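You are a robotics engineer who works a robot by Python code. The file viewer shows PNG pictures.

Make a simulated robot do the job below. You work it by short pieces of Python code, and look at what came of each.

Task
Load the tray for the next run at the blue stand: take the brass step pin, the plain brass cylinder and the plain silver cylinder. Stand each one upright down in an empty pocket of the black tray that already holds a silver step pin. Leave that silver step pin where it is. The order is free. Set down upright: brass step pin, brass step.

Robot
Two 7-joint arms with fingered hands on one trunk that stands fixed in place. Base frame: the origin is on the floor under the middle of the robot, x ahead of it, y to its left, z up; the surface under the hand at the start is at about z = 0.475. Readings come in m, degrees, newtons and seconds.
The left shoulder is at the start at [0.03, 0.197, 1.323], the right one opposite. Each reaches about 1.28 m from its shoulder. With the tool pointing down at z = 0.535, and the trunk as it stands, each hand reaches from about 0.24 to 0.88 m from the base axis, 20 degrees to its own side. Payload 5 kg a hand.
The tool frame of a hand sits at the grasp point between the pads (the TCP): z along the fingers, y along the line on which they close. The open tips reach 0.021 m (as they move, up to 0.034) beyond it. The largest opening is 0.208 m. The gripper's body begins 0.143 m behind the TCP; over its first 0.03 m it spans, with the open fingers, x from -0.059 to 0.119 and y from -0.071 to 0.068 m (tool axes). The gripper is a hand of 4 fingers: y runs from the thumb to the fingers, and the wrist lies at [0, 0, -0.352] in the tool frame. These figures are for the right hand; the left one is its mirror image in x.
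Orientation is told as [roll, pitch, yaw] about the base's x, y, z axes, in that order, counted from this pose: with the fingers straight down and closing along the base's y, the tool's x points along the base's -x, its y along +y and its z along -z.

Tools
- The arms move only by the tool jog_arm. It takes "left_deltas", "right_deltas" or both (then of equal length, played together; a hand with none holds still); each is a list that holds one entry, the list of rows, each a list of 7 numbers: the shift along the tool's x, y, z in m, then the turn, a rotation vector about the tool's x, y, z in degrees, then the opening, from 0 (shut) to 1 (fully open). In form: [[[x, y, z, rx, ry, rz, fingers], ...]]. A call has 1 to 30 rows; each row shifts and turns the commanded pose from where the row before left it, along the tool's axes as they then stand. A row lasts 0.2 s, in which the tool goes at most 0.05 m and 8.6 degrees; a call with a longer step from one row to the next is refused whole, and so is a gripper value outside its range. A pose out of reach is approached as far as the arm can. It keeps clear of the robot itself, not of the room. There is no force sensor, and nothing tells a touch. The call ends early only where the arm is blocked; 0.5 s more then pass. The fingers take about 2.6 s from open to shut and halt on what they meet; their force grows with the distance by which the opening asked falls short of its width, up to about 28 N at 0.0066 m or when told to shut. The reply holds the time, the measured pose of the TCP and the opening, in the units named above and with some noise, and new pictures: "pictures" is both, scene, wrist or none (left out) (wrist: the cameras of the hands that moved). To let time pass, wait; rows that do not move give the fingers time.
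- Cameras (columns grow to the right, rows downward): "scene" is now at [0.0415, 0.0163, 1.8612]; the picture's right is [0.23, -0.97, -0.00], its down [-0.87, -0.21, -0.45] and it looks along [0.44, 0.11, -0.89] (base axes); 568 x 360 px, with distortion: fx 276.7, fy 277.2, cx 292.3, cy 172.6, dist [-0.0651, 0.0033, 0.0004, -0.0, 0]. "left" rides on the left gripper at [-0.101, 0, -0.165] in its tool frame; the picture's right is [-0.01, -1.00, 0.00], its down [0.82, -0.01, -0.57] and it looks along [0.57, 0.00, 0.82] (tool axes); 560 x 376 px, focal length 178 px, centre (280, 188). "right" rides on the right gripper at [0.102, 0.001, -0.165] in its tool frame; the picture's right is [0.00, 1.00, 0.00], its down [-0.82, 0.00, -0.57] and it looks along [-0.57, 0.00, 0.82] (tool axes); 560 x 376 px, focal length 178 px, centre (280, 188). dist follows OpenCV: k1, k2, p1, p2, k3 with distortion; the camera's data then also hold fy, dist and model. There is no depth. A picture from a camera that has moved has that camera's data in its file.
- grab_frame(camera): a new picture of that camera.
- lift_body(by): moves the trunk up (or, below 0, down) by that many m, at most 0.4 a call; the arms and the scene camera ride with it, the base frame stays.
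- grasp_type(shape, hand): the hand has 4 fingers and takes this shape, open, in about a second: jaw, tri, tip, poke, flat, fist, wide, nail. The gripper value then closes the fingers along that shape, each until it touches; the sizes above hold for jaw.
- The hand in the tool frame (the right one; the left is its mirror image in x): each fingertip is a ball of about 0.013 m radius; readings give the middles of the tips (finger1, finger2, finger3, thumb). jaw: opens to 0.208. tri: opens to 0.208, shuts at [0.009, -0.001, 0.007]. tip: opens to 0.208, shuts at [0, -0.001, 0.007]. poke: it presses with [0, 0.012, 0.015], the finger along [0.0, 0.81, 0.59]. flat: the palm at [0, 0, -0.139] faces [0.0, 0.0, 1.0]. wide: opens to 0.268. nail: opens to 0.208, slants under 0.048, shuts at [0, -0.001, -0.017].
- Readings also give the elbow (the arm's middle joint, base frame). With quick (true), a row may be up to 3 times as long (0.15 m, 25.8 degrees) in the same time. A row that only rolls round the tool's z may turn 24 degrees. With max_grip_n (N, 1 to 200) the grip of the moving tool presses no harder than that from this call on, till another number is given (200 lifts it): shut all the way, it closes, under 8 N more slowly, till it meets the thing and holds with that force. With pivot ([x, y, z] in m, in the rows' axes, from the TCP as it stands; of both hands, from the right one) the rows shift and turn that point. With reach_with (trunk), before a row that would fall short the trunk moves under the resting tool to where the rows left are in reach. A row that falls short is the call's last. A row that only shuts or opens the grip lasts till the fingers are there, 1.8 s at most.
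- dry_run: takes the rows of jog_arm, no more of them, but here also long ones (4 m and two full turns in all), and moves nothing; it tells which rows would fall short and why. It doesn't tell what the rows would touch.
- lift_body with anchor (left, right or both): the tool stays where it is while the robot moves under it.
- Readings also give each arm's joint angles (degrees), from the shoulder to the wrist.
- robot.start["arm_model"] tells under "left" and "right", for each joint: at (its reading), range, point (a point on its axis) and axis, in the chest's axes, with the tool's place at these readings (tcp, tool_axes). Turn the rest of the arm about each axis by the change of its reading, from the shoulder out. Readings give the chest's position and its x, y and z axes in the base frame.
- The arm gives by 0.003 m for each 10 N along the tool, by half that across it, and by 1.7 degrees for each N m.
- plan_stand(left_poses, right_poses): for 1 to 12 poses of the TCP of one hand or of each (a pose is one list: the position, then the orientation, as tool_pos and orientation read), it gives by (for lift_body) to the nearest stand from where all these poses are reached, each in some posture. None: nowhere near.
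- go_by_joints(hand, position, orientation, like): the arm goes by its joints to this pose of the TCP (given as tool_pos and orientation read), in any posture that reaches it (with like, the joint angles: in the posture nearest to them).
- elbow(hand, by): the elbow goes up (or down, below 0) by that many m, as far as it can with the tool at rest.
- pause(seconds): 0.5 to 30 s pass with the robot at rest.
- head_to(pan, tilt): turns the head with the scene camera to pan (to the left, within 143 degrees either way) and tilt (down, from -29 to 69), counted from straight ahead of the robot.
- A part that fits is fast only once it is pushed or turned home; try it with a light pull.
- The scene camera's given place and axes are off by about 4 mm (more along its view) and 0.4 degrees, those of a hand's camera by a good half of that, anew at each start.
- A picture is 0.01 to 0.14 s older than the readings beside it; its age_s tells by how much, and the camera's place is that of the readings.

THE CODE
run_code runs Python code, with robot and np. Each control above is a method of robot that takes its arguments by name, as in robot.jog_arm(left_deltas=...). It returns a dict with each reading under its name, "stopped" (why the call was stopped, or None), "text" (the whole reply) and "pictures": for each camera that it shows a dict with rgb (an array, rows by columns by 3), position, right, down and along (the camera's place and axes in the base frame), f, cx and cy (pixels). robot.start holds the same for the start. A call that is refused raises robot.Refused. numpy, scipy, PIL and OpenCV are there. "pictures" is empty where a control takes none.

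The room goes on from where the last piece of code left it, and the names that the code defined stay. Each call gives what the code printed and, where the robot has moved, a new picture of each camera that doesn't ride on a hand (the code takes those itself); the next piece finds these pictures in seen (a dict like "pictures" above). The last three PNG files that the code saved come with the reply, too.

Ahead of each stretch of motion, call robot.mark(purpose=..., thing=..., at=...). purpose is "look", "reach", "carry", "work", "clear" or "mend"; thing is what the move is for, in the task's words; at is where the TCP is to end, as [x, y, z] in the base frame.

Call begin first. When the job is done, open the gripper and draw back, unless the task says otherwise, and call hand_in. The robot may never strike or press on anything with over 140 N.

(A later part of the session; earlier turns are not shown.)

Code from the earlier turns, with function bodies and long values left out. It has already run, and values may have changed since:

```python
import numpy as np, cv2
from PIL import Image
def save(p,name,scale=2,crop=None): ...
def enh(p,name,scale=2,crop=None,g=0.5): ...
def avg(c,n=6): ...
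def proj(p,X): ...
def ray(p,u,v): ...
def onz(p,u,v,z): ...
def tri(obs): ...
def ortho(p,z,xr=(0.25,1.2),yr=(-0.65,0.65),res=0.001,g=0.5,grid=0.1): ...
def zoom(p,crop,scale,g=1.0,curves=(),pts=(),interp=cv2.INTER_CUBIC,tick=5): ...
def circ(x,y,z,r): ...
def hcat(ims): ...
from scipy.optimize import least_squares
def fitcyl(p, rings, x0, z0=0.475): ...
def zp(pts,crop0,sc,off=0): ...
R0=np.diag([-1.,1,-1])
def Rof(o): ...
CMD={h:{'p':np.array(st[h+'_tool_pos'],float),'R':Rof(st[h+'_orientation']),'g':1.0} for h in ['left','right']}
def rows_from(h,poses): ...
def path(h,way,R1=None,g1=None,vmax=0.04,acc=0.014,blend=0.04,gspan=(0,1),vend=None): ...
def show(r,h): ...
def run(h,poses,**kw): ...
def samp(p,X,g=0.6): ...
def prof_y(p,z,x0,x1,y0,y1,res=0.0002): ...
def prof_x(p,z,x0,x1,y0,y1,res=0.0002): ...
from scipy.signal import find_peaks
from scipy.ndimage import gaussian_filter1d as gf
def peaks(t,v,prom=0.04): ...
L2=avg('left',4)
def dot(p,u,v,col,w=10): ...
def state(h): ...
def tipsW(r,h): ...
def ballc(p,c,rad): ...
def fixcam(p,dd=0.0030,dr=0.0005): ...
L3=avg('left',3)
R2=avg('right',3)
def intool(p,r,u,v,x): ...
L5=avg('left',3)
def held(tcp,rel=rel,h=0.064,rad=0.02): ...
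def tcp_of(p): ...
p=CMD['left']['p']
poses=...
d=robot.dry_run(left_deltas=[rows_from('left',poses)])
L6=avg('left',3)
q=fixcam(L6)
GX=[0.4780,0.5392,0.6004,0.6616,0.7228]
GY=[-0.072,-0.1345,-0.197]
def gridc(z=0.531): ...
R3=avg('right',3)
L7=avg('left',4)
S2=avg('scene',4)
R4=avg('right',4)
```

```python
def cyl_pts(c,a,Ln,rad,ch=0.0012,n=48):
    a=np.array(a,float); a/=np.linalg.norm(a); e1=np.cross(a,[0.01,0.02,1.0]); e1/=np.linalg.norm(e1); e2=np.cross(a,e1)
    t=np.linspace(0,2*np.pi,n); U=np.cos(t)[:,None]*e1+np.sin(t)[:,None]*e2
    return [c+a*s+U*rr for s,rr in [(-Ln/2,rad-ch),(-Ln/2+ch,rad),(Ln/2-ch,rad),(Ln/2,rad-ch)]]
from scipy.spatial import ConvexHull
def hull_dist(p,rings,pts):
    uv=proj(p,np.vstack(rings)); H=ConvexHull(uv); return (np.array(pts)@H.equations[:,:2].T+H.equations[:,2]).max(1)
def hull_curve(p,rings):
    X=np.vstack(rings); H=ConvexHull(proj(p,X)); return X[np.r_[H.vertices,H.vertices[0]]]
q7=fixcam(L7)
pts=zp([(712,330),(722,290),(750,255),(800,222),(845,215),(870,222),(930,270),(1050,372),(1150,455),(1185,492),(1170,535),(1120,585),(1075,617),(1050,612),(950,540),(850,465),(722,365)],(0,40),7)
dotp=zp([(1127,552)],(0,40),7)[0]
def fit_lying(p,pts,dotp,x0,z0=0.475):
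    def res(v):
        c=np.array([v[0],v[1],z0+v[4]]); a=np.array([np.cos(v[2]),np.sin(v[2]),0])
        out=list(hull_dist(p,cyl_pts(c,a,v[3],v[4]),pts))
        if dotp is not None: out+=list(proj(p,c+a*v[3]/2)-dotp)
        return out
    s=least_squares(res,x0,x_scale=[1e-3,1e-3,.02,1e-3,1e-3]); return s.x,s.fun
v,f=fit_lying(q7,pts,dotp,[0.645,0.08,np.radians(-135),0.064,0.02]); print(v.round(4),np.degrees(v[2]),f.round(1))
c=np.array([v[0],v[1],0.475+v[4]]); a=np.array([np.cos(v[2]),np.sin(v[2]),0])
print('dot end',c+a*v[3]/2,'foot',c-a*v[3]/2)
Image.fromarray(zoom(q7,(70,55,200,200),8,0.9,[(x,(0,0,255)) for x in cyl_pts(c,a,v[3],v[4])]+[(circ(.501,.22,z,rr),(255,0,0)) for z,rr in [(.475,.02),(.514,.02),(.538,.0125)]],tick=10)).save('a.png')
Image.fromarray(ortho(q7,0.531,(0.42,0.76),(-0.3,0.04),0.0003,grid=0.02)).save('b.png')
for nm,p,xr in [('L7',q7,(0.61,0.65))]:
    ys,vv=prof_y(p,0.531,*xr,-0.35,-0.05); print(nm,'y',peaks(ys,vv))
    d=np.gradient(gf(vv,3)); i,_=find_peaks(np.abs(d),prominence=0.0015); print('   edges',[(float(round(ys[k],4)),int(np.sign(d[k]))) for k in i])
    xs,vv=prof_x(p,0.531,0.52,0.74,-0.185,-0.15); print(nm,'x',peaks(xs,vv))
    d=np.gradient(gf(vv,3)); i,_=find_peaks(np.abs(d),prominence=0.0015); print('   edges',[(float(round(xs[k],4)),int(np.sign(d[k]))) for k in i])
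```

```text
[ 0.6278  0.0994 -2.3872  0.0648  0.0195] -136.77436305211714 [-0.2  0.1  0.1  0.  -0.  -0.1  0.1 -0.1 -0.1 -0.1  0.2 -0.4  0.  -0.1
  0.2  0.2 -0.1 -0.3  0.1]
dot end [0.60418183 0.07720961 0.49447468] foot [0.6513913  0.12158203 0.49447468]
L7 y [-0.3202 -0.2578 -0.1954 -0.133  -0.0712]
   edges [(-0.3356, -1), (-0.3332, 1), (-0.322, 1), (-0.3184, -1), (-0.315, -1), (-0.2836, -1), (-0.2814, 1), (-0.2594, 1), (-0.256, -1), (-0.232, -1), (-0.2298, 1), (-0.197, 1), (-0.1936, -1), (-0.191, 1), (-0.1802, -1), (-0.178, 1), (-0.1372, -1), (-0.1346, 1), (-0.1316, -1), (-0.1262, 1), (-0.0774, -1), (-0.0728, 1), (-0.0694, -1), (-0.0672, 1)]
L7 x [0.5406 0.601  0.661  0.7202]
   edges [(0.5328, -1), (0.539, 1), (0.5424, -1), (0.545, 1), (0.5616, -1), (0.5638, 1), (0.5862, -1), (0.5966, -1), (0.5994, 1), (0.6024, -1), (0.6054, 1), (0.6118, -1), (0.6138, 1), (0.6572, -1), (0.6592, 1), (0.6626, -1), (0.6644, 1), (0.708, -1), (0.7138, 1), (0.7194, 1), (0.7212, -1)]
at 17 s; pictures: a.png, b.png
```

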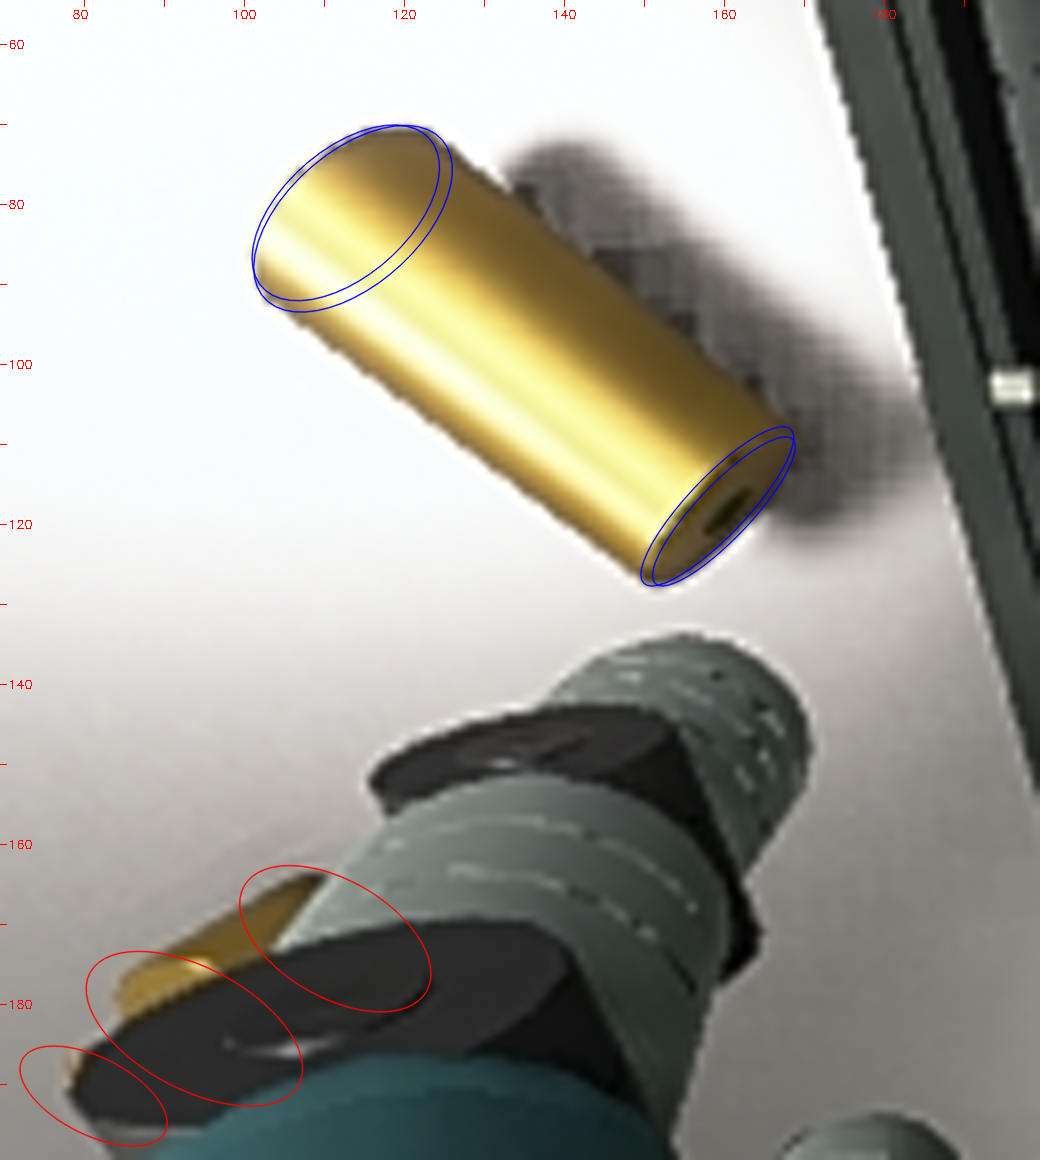

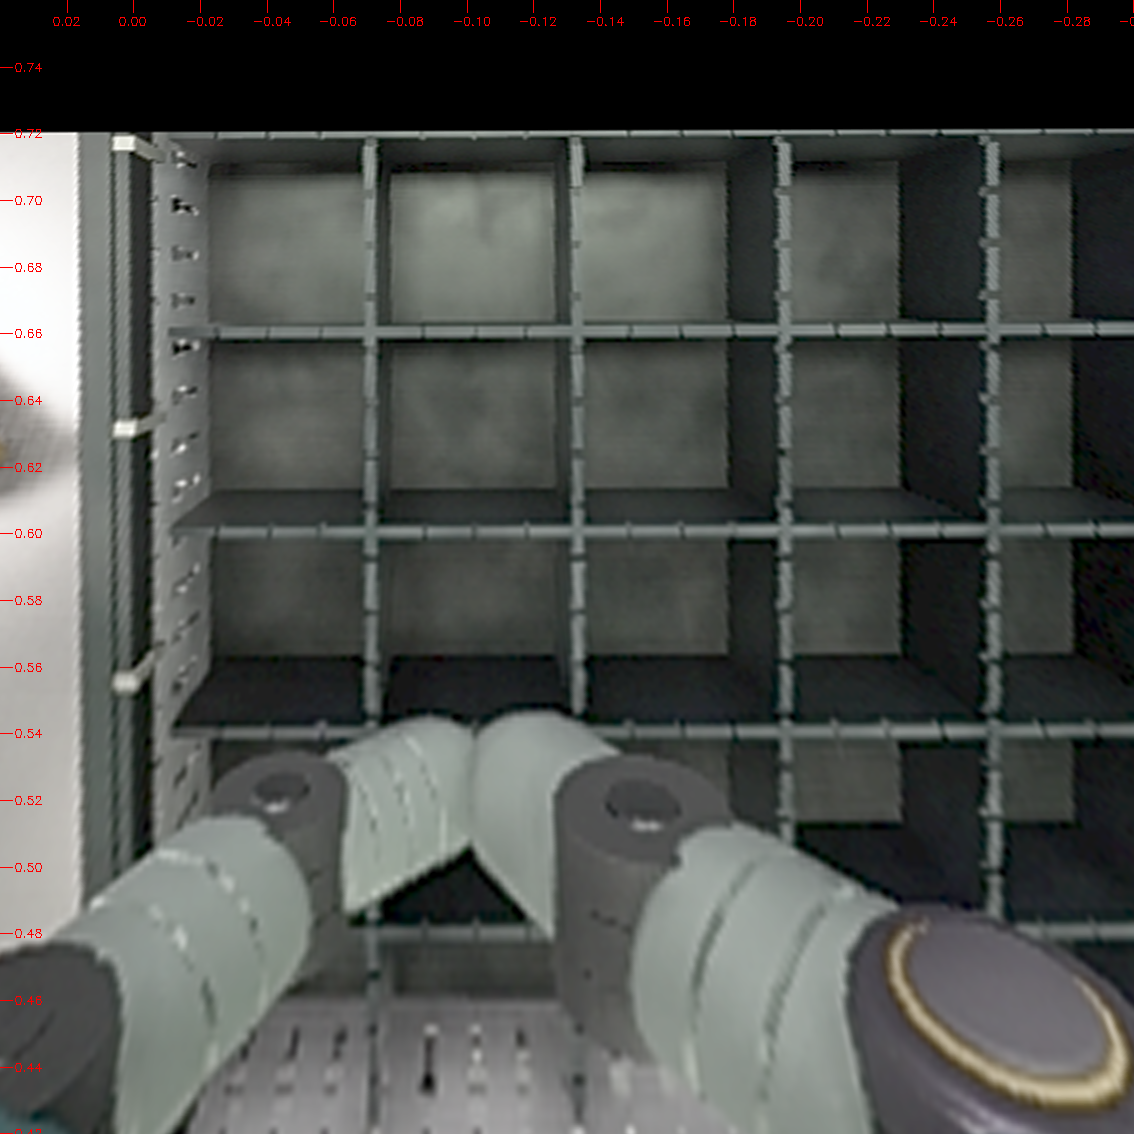

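```python
enh(L3,'l.png',2.5,None,0.7)
# pin's new place from the right camera, before and after
def maskb(p,crop):
    x0,y0,x1,y1=crop; a=p['rgb'][y0:y1,x0:x1].astype(float); return (a[...,0]-a[...,2])>35
for p in (R2,R4):
    m=maskb(p,(540,55,560,95)); vv,uu=np.nonzero(m); k=np.argsort(uu)[:6]
    print(uu.min()+540,vv.max()+55,vv.min()+55,onz(p,uu[k].mean()+540,vv[k].mean()+55,0.475))
# where the base circle has to be
def fitbase(p,crop):
    m=maskb(p,crop); pts=[]
    for i,row in enumerate(m):
        if row.any(): pts.append((np.argmax(row)+crop[0]-0.5,i+crop[1]))
    pts=pts[2:-1]
    s=least_squares(lambda v:[np.hypot(*(onz(p,u,w,0.476)[:2]-v))-0.0197 for u,w in pts],[0.505,0.216],x_scale=1e-3); return s.x
print(fitbase(R2,(540,55,560,95)),fitbase(R4,(540,55,560,95)))
```

```text
549 84 68 [0.518131   0.20473576 0.475     ]
550 81 66 [0.5134446  0.19975203 0.475     ]
[0.50680956 0.21821219] [0.50240918 0.2132977 ]
at 17 s; pictures: l.png
```

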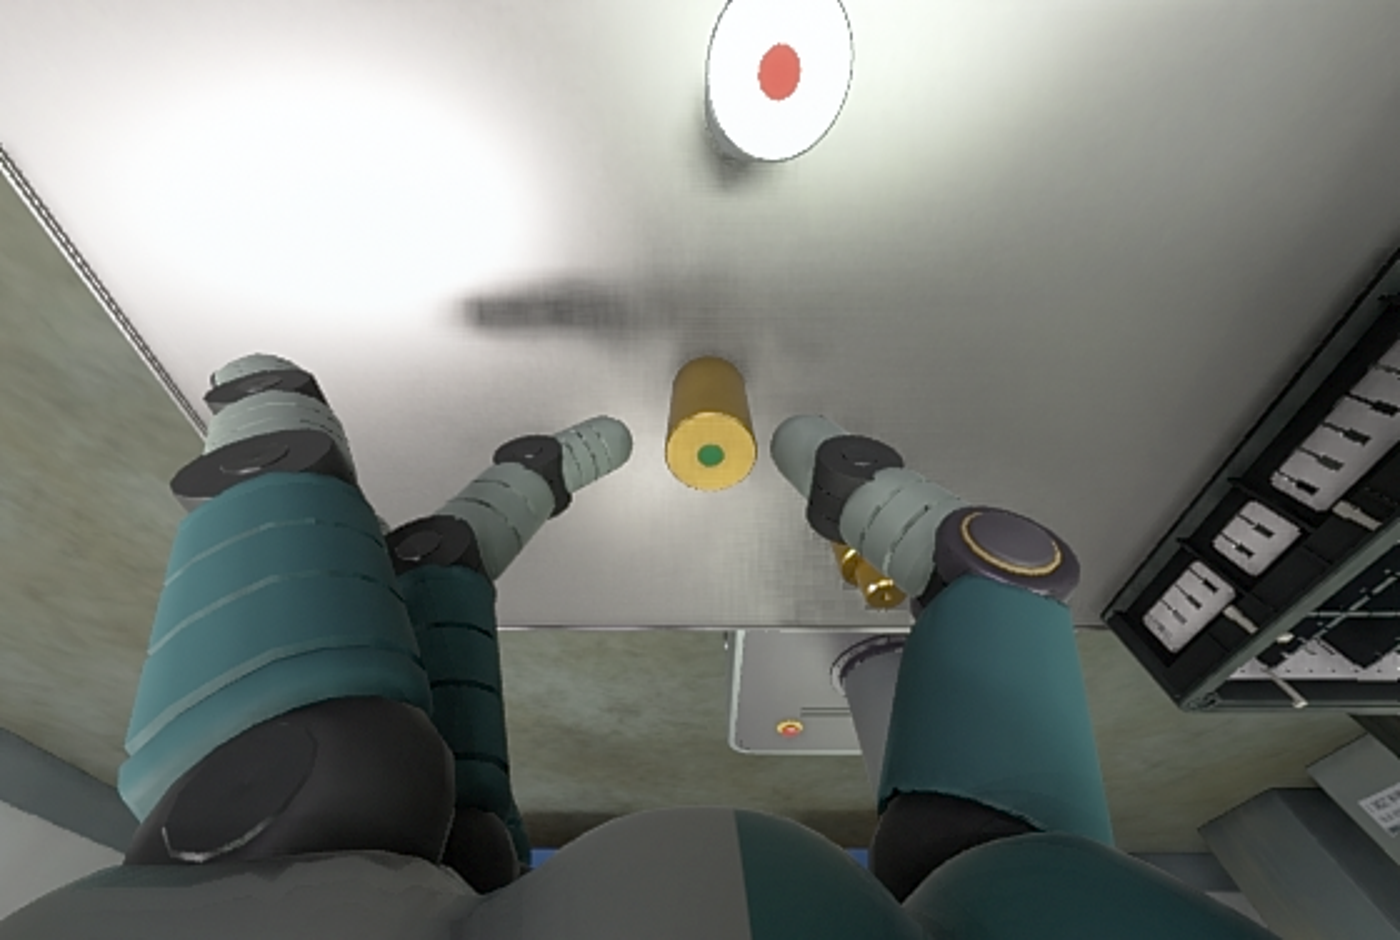

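```python
robot.mark(purpose='reach',thing='brass step pin',at=[0.5024,0.2138,0.537])
r=robot.grasp_type(shape='jaw',hand='left'); CMD['left']['g']=1.0; show(r,'left')
poses=path('left',[[0.555,-0.03,0.625],[0.503,0.214,0.625],[0.503,0.214,0.582]],g1=0.24,vmax=0.042,acc=0.012,blend=0.06,vend=0.008,gspan=(0,0.85))
r=run('left',poses)
L8=avg('left',4); enh(L8,'l.png',2.5,None,0.8); print(tcp_of(L8))
```

```text
stopped None clock 17.7
  tool_pos [0.5666, -0.0998, 0.607]
  orientation [0.0, 0.0, 0.0]
  width 0.199
  fingertips [[-0.0363, 0.1162, 0.0074], [0.0003, 0.1064, 0.0127], [0.037, 0.1169, 0.0074], [-0.0004, -0.1088, 0.01]]
  joint angles [-34.8, 88.8, -21.6, 90.6, 22.5, 12.6, 99.7]
  elbow [0.4305, -0.0571, 1.3854]
  cmd [ 0.57  -0.1    0.606] g 1.0
stopped None clock 20.6
  tool_pos [0.5013, 0.2144, 0.5839]
  orientation [0.0, 0.1, 0.0]
  width 0.0545
  fingertips [[-0.0376, 0.0385, 0.0074], [-0.0006, 0.0383, 0.0082], [0.0374, 0.0375, 0.0077], [0.0003, -0.046, 0.0061]]
  joint angles [-0.9, 77.4, -19.3, 108.8, 9.4, -6.8, 77.3]
  elbow [0.5061, 0.2251, 1.3861]
  cmd [0.503 0.214 0.582] g 0.24
[0.5018 0.215  0.5853]
at 21 s; pictures: scene, l.png
```

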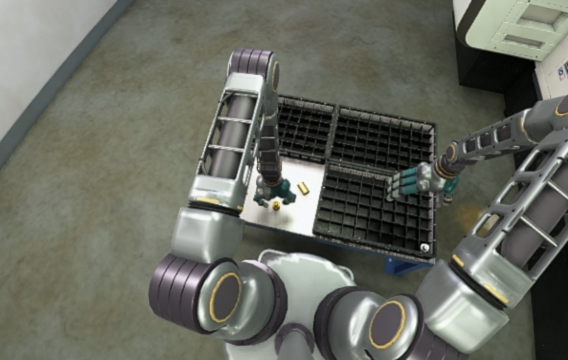

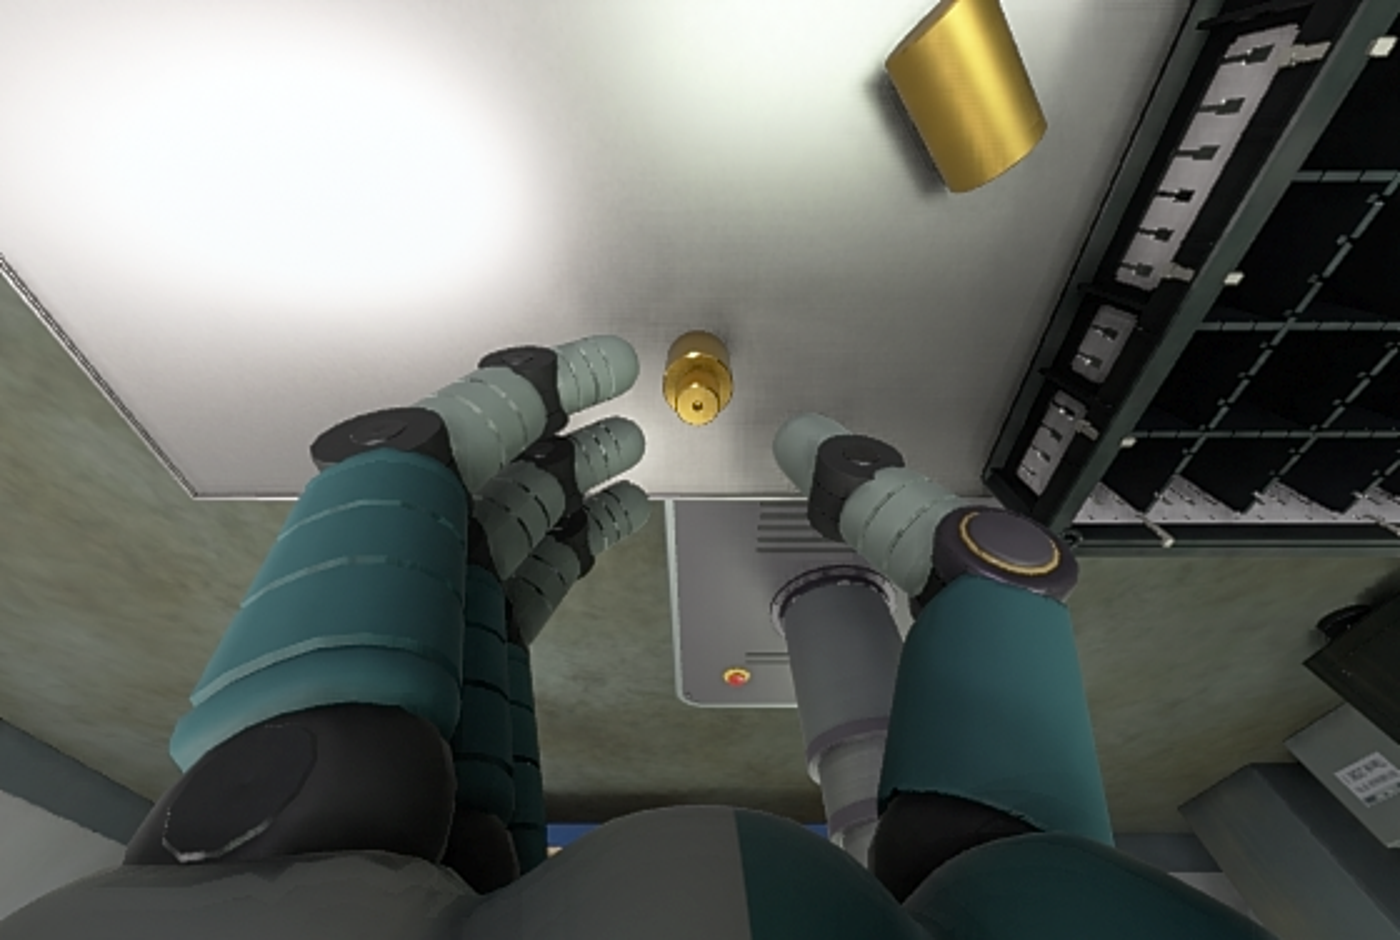

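```python
q8=fixcam(L8); T=tipsW(r,'left')
def pinc(x,y,z0=0.475,h1=0.04,h2=0.065,r1=0.0197,r2=0.0123):
    return [(circ(x,y,z0+z,rr),(0,0,255)) for z,rr in [(0,r1),(h1,r1),(h1,r2),(h2,r2)]]
Image.fromarray(hcat([zoom(q8,(255,125,305,178),14,0.8),zoom(q8,(255,125,305,178),14,0.8,pinc(0.5024,0.2145))])).save('a.png')
print(robot.dry_run(left_deltas=[[[0,0,0,0,0,0,0.24]]])['text'])
cv=[(ballc(q8,T[i],0.012),(255,0,0)) for i in range(4)]
Image.fromarray(zoom(q8,(200,10,430,220),6,0.8,cv+[(x,(0,0,255)) for x in cyl_pts(c,a,v[3],v[4])],tick=10)).save('b.png')
```

```text
every row is in reach
left fingertips at the last pose, as now bent (base frame): [[0.538, 0.252, 0.576], [0.501, 0.252, 0.576], [0.464, 0.252, 0.576], [0.501, 0.168, 0.578]]
at 21 s; pictures: scene, a.png, b.png
```

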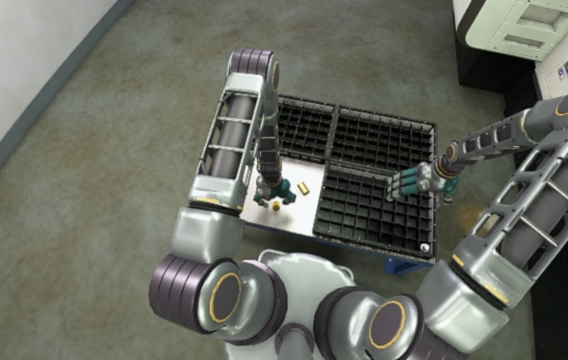

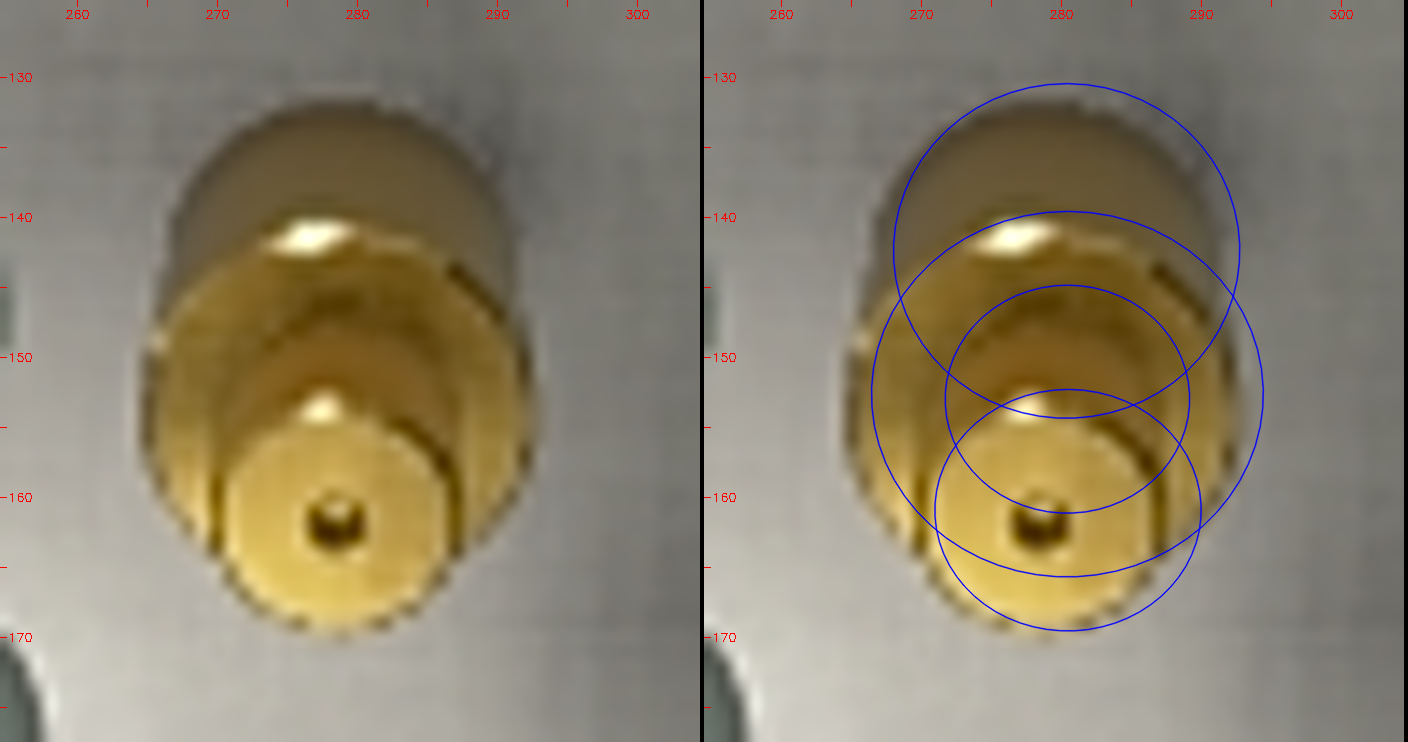

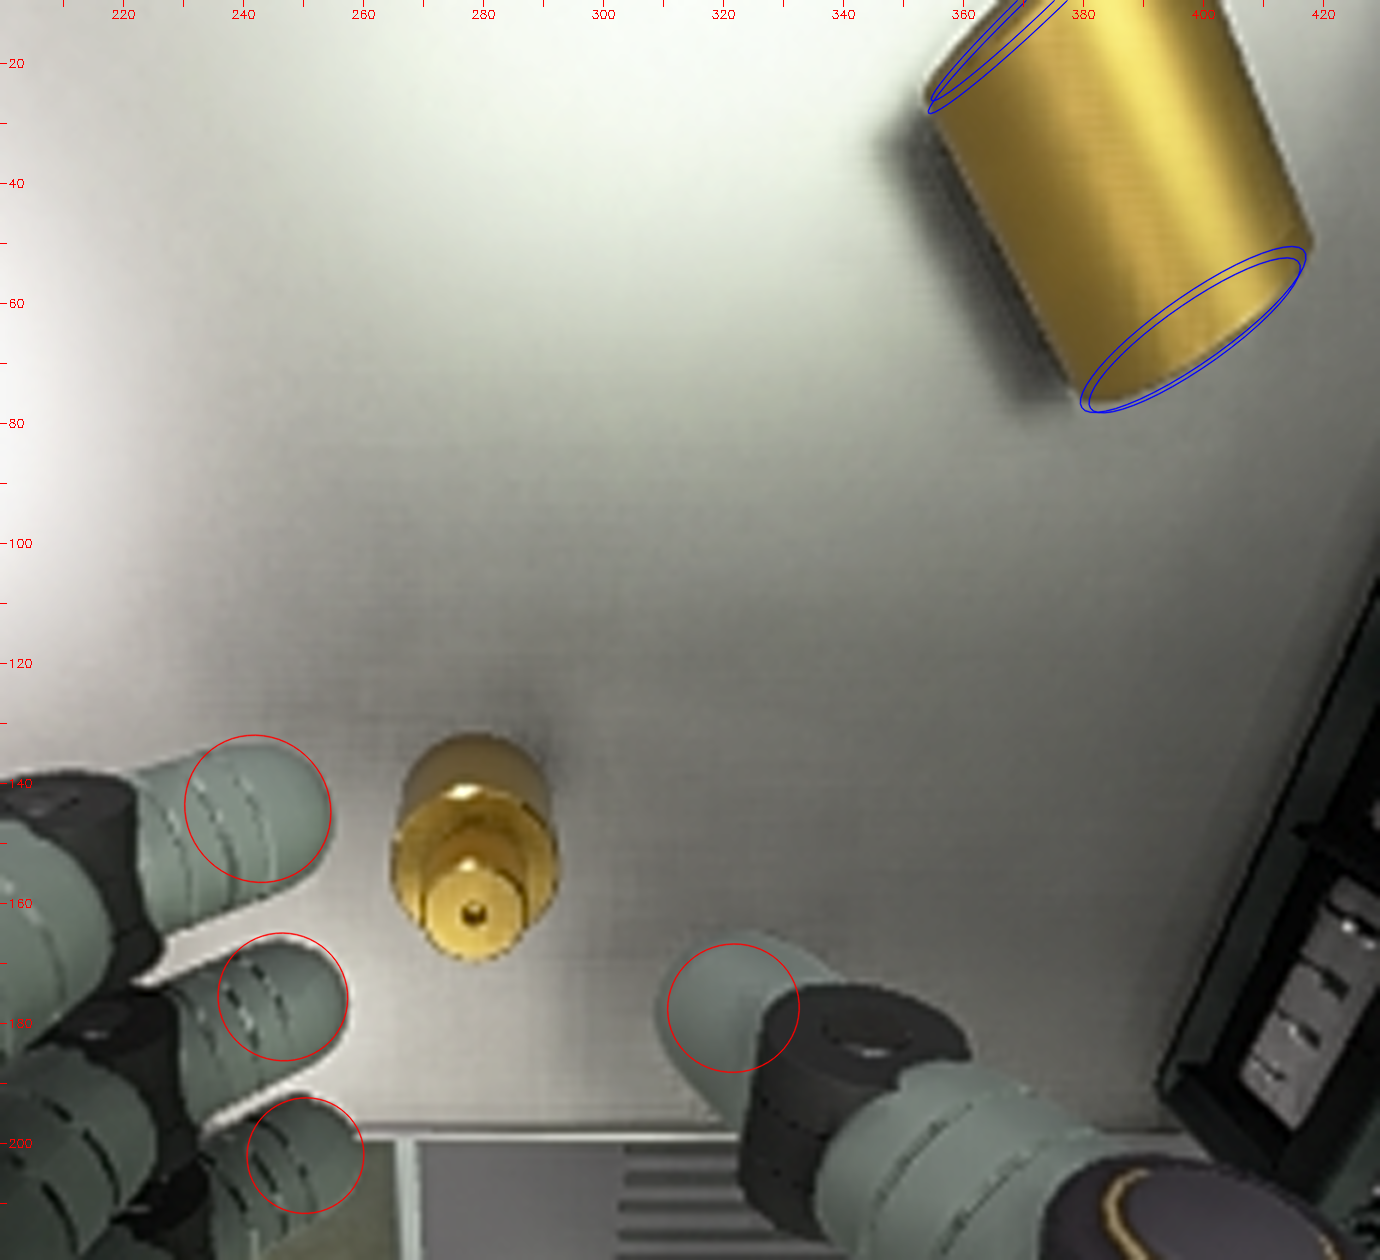

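```python
off=np.array([-0.0013,0.0003,0.0022]); tgt=np.array([0.5013,0.2185,0.5372])
robot.mark(purpose='reach',thing='brass step pin',at=list(tgt))
r=run('left',path('left',[tgt-off],g1=0.19,vmax=0.018,acc=0.008,vend=0.005))
L9=avg('left',4); q=fixcam(L9); T=tipsW(r,'left'); print(T.round(4),tcp_of(L9))
cv=[(ballc(q,T[i],0.012 if i<3 else 0.014),(255,0,0)) for i in range(4)]
Image.fromarray(zoom(q,(220,125,345,220),11,0.8,cv+pinc(0.5013,0.217))).save('a.png')
```

```text
stopped None clock 22.1
  tool_pos [0.5005, 0.218, 0.5372]
  orientation [0.0, 0.1, 0.0]
  width 0.0388
  fingertips [[-0.0366, 0.0322, 0.0086], [0.0002, 0.0317, 0.0098], [0.0369, 0.0338, 0.0093], [-0.0001, -0.0351, 0.0063]]
  joint angles [1.0, 82.9, -19.6, 103.4, 4.3, -7.2, 82.4]
  elbow [0.5077, 0.2269, 1.3366]
  cmd [0.5026 0.2182 0.535 ] g 0.19
[[0.5371 0.2502 0.5285]
 [0.5003 0.2497 0.5274]
 [0.4636 0.2518 0.528 ]
 [0.5006 0.1829 0.5309]] [0.5011 0.2176 0.5374]
at 22 s; pictures: scene, a.png
```

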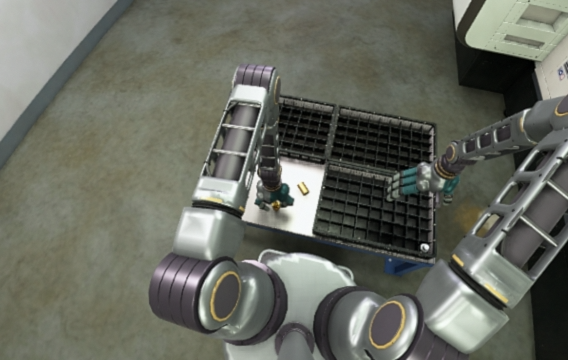

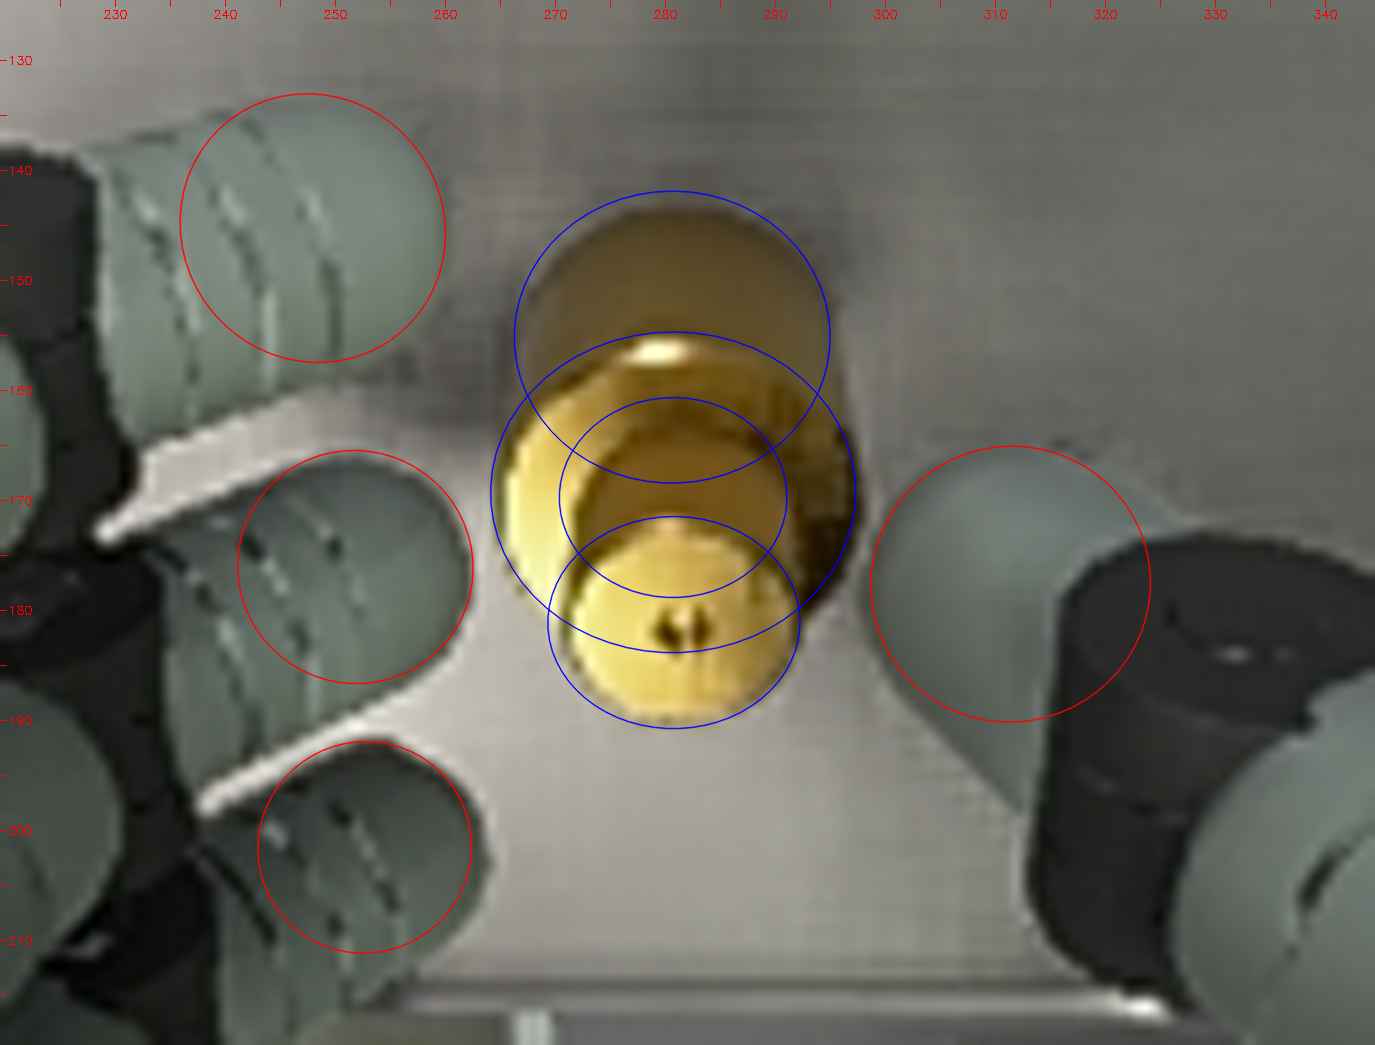

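```python
p=CMD['left']['p']+[0,0,0.0008]; R=CMD['left']['R']
r=run('left',[(p,R,0.16),(p,R,0.0)])
L10=avg('left',4); q=fixcam(L10); T=tipsW(r,'left'); print(T.round(4),tcp_of(L10))
cv=[(ballc(q,T[i],0.012 if i<3 else 0.014),(255,0,0)) for i in range(4)]
Image.fromarray(zoom(q,(220,125,345,220),11,0.8,cv+pinc(0.5013,0.217))).save('a.png')
```

```text
stopped None clock 24.9
  tool_pos [0.5012, 0.2181, 0.5398]
  orientation [0.1, 0.2, -0.1]
  width 0.0138
  fingertips [[-0.0367, 0.0002, 0.0032], [0.0, 0.024, 0.0088], [0.0367, -0.0011, 0.0036], [-0.0001, -0.022, 0.0033]]
  joint angles [0.6, 82.8, -19.7, 103.6, 4.5, -7.2, 82.5]
  elbow [0.512, 0.2207, 1.3396]
  cmd [0.5026 0.2182 0.5358] g 0.0
[[0.5379 0.2182 0.5365]
 [0.5012 0.2421 0.531 ]
 [0.4645 0.2171 0.5363]
 [0.5012 0.1961 0.5365]] [0.5018 0.2182 0.5388]
at 25 s; pictures: scene, a.png
```

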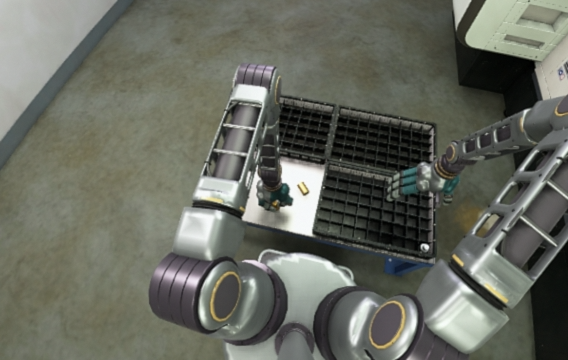

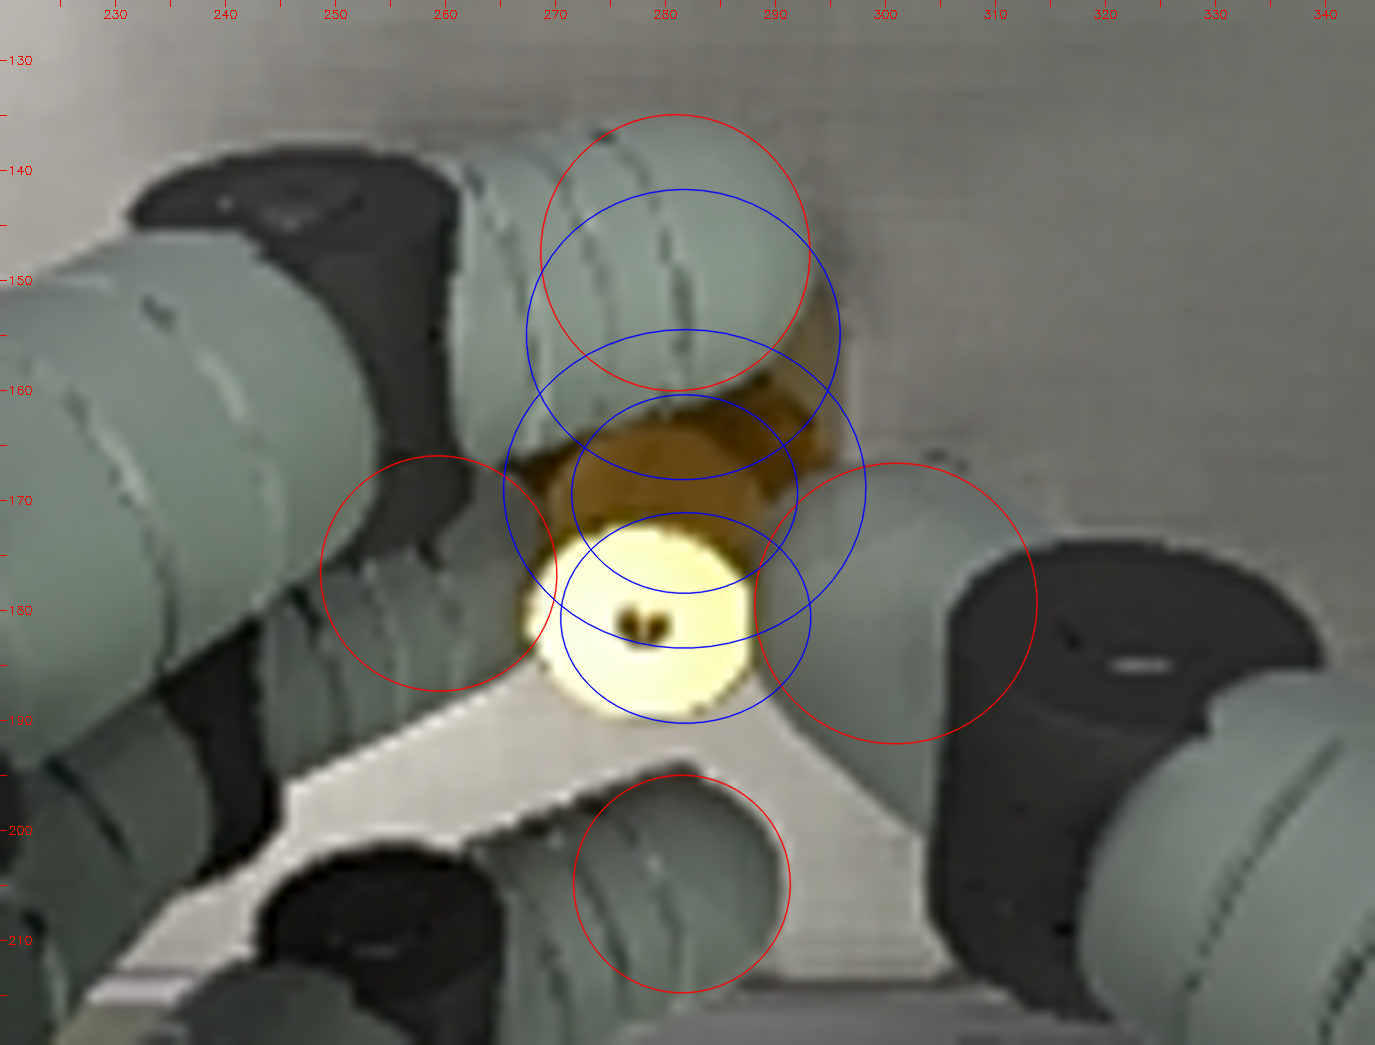

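```python
robot.mark(purpose='mend',thing='brass step pin',at=[0.5013,0.2175,0.537])
p=CMD['left']['p'].copy(); R=CMD['left']['R']; Rr5=Rof([5.5,0,0])
p2=np.array([0.5022,0.2172,0.5343])
r=run('left',[(p,R,0.17),((p+p2)/2,Rof([2.7,0,0]),0.17),(p2,Rr5,0.17),(p2,Rr5,0.17),(p2,Rr5,0.0)])
def tcp_of(p,R=None):
    # TCP from the camera's pose (mount taken from the picture at yaw 0)
    Rc=np.stack([p['right'],p['down'],p['along']],1); Rt=Rc@MOUNT.T
    return p['position']-Rt@np.array([-0.1012,0,-0.1645])
MOUNT=R0.T@np.stack([L2['right'],L2['down'],L2['along']],1)
L11=avg('left',4); q=fixcam(L11); T=tipsW(r,'left'); print(T.round(4),tcp_of(L11))
cv=[(ballc(q,T[i],0.012 if i<3 else 0.014),(255,0,0)) for i in range(4)]
Image.fromarray(zoom(q,(220,125,345,220),11,0.8,cv+pinc(0.5013,0.217))).save('a.png')
```

```text
stopped None clock 28.1
  tool_pos [0.5015, 0.2173, 0.5362]
  orientation [5.4, 0.0, 0.0]
  width 0.0137
  fingertips [[-0.0364, 0.013, 0.0091], [-0.0003, 0.0257, 0.0071], [0.0366, 0.0136, 0.0081], [-0.0007, -0.026, 0.0053]]
  joint angles [-7.4, 86.3, -24.1, 103.4, 9.8, -7.2, 85.5]
  elbow [0.5077, 0.1557, 1.3353]
  cmd [0.5022 0.2172 0.5343] g 0.0
[[0.5379 0.2311 0.5284]
 [0.5018 0.2436 0.5316]
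 [0.4649 0.2316 0.5294]
 [0.5022 0.1919 0.5285]] [0.50040508 0.21752383 0.53628551]
at 28 s; pictures: scene, a.png
```

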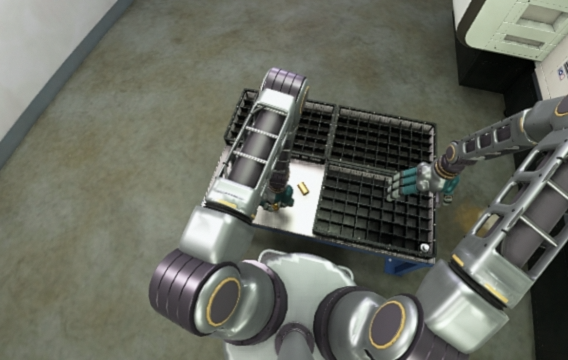

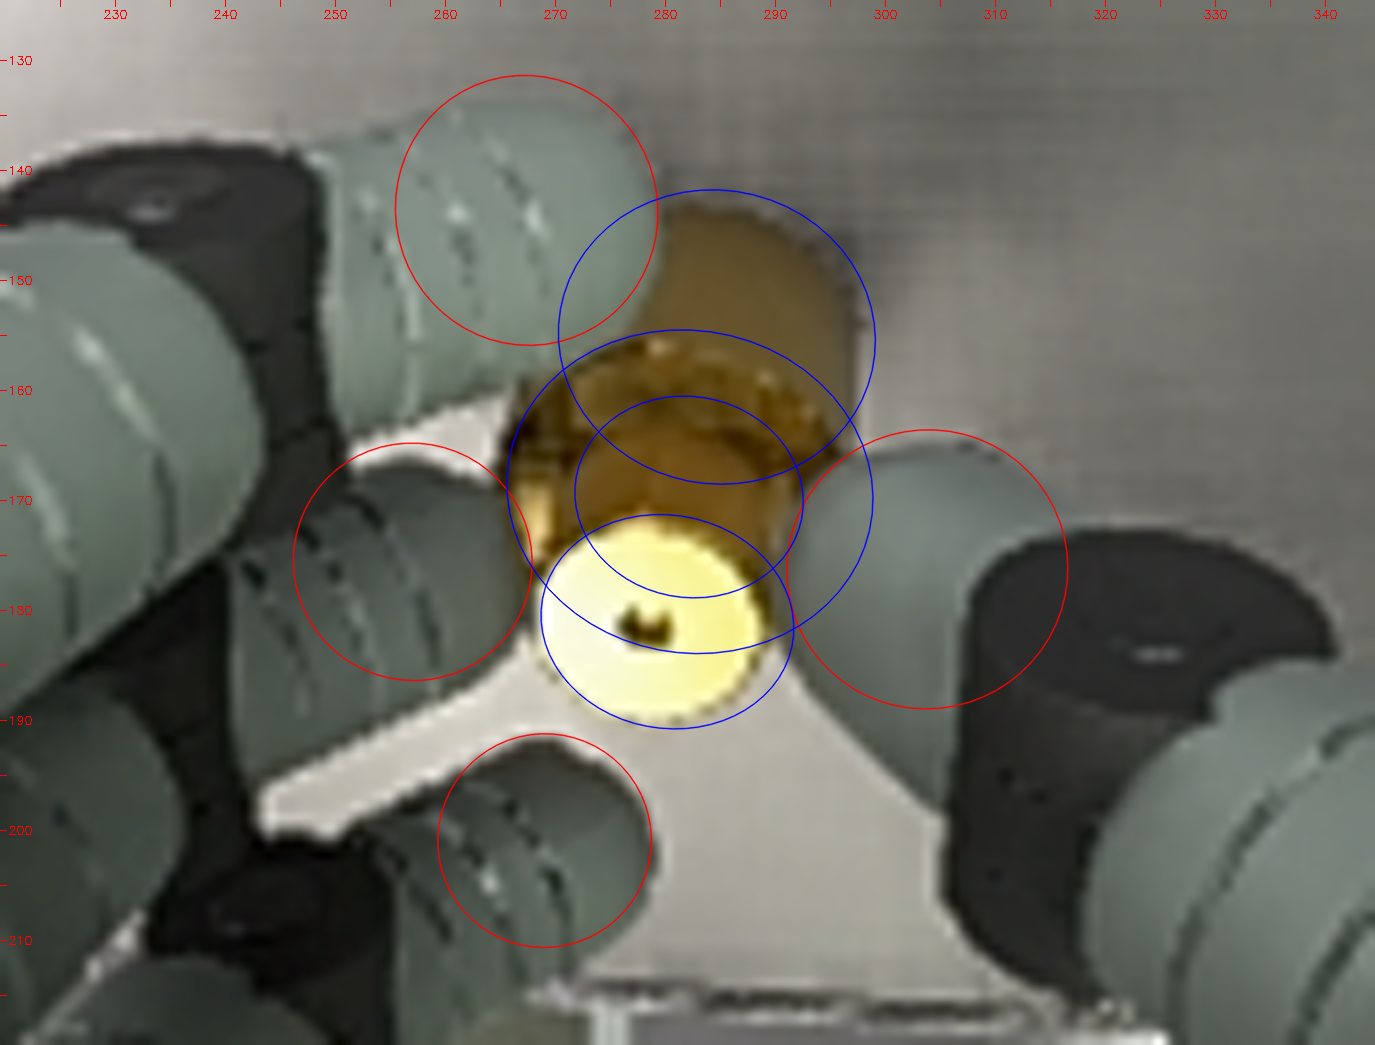

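```python
import time
time.sleep(2.0)
print(robot.dry_run(left_deltas=[[[0,0,0,0,0,0,0.0]]])['text'])
L12=avg('left',4); q=fixcam(L12)
Image.fromarray(hcat([zoom(L11,(245,135,320,215),9,0.8),zoom(L12,(245,135,320,215),9,0.8)])).save('a.png')
```

```text
every row is in reach
left fingertips at the last pose, as now bent (base frame): [[0.538, 0.231, 0.528], [0.501, 0.244, 0.531], [0.464, 0.231, 0.528], [0.501, 0.192, 0.528]]
at 28 s; pictures: scene, a.png
```

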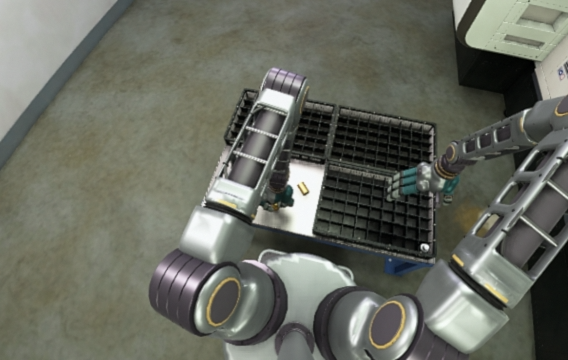

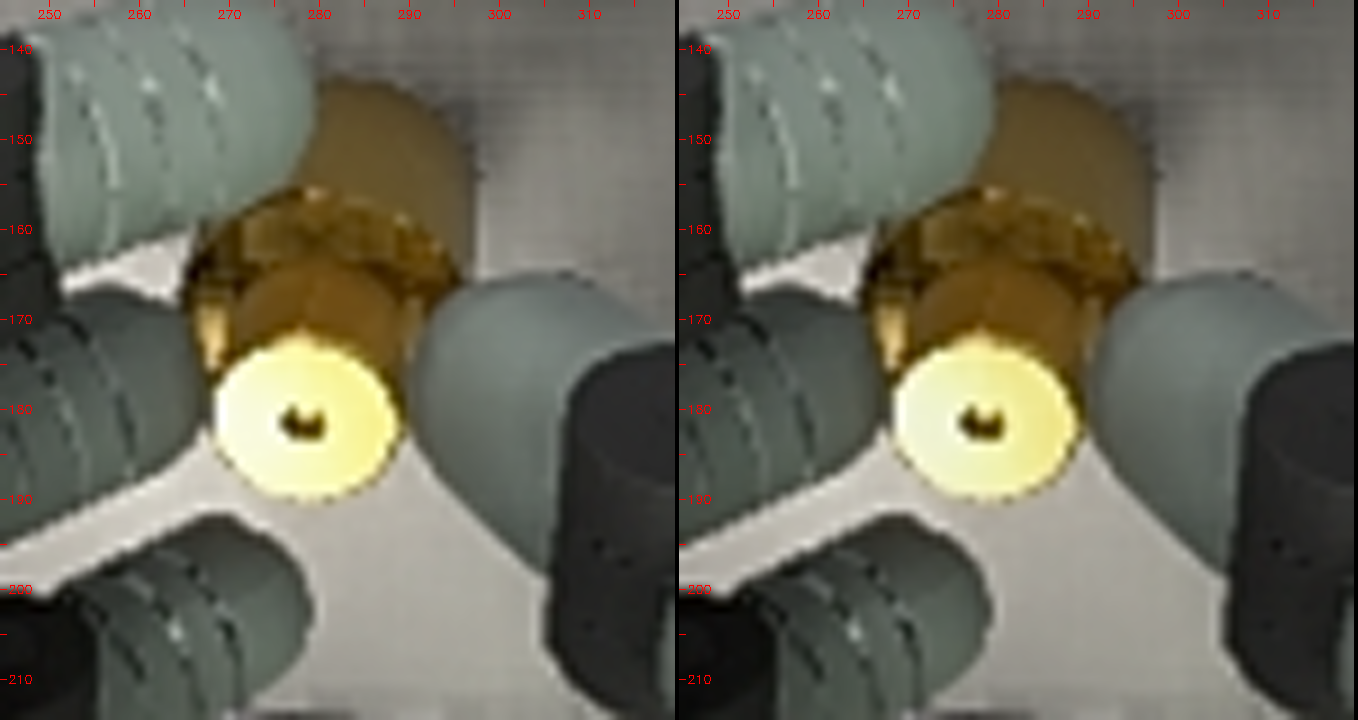

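```python
robot.mark(purpose='reach',thing='brass step pin',at=[0.5013,0.2175,0.537])
r=robot.pause(seconds=1.0); show(r,'left')
L12=avg('left',4); q=fixcam(L12); T=tipsW(r,'left'); print(T.round(4),tcp_of(L12))
Image.fromarray(hcat([zoom(L11,(245,135,320,215),9,0.8),zoom(L12,(245,135,320,215),9,0.8)])).save('a.png')
```

```text
stopped None clock 29.1
  tool_pos [0.5015, 0.217, 0.5363]
  orientation [5.5, 0.0, 0.0]
  width 0.0106
  fingertips [[-0.0365, 0.0006, 0.0025], [0.0, 0.0283, 0.0089], [0.0367, -0.0001, 0.003], [0.0003, -0.0166, 0.0028]]
  joint angles [-7.5, 86.4, -24.2, 103.4, 9.9, -7.2, 85.6]
  elbow [0.5105, 0.1495, 1.3333]
  cmd [0.5022 0.2172 0.5343] g 0.0
[[0.538  0.2178 0.5339]
 [0.5015 0.246  0.5302]
 [0.4648 0.2172 0.5333]
 [0.5012 0.2007 0.5319]] [0.50040508 0.21730509 0.53642618]
at 29 s; pictures: scene, a.png
```

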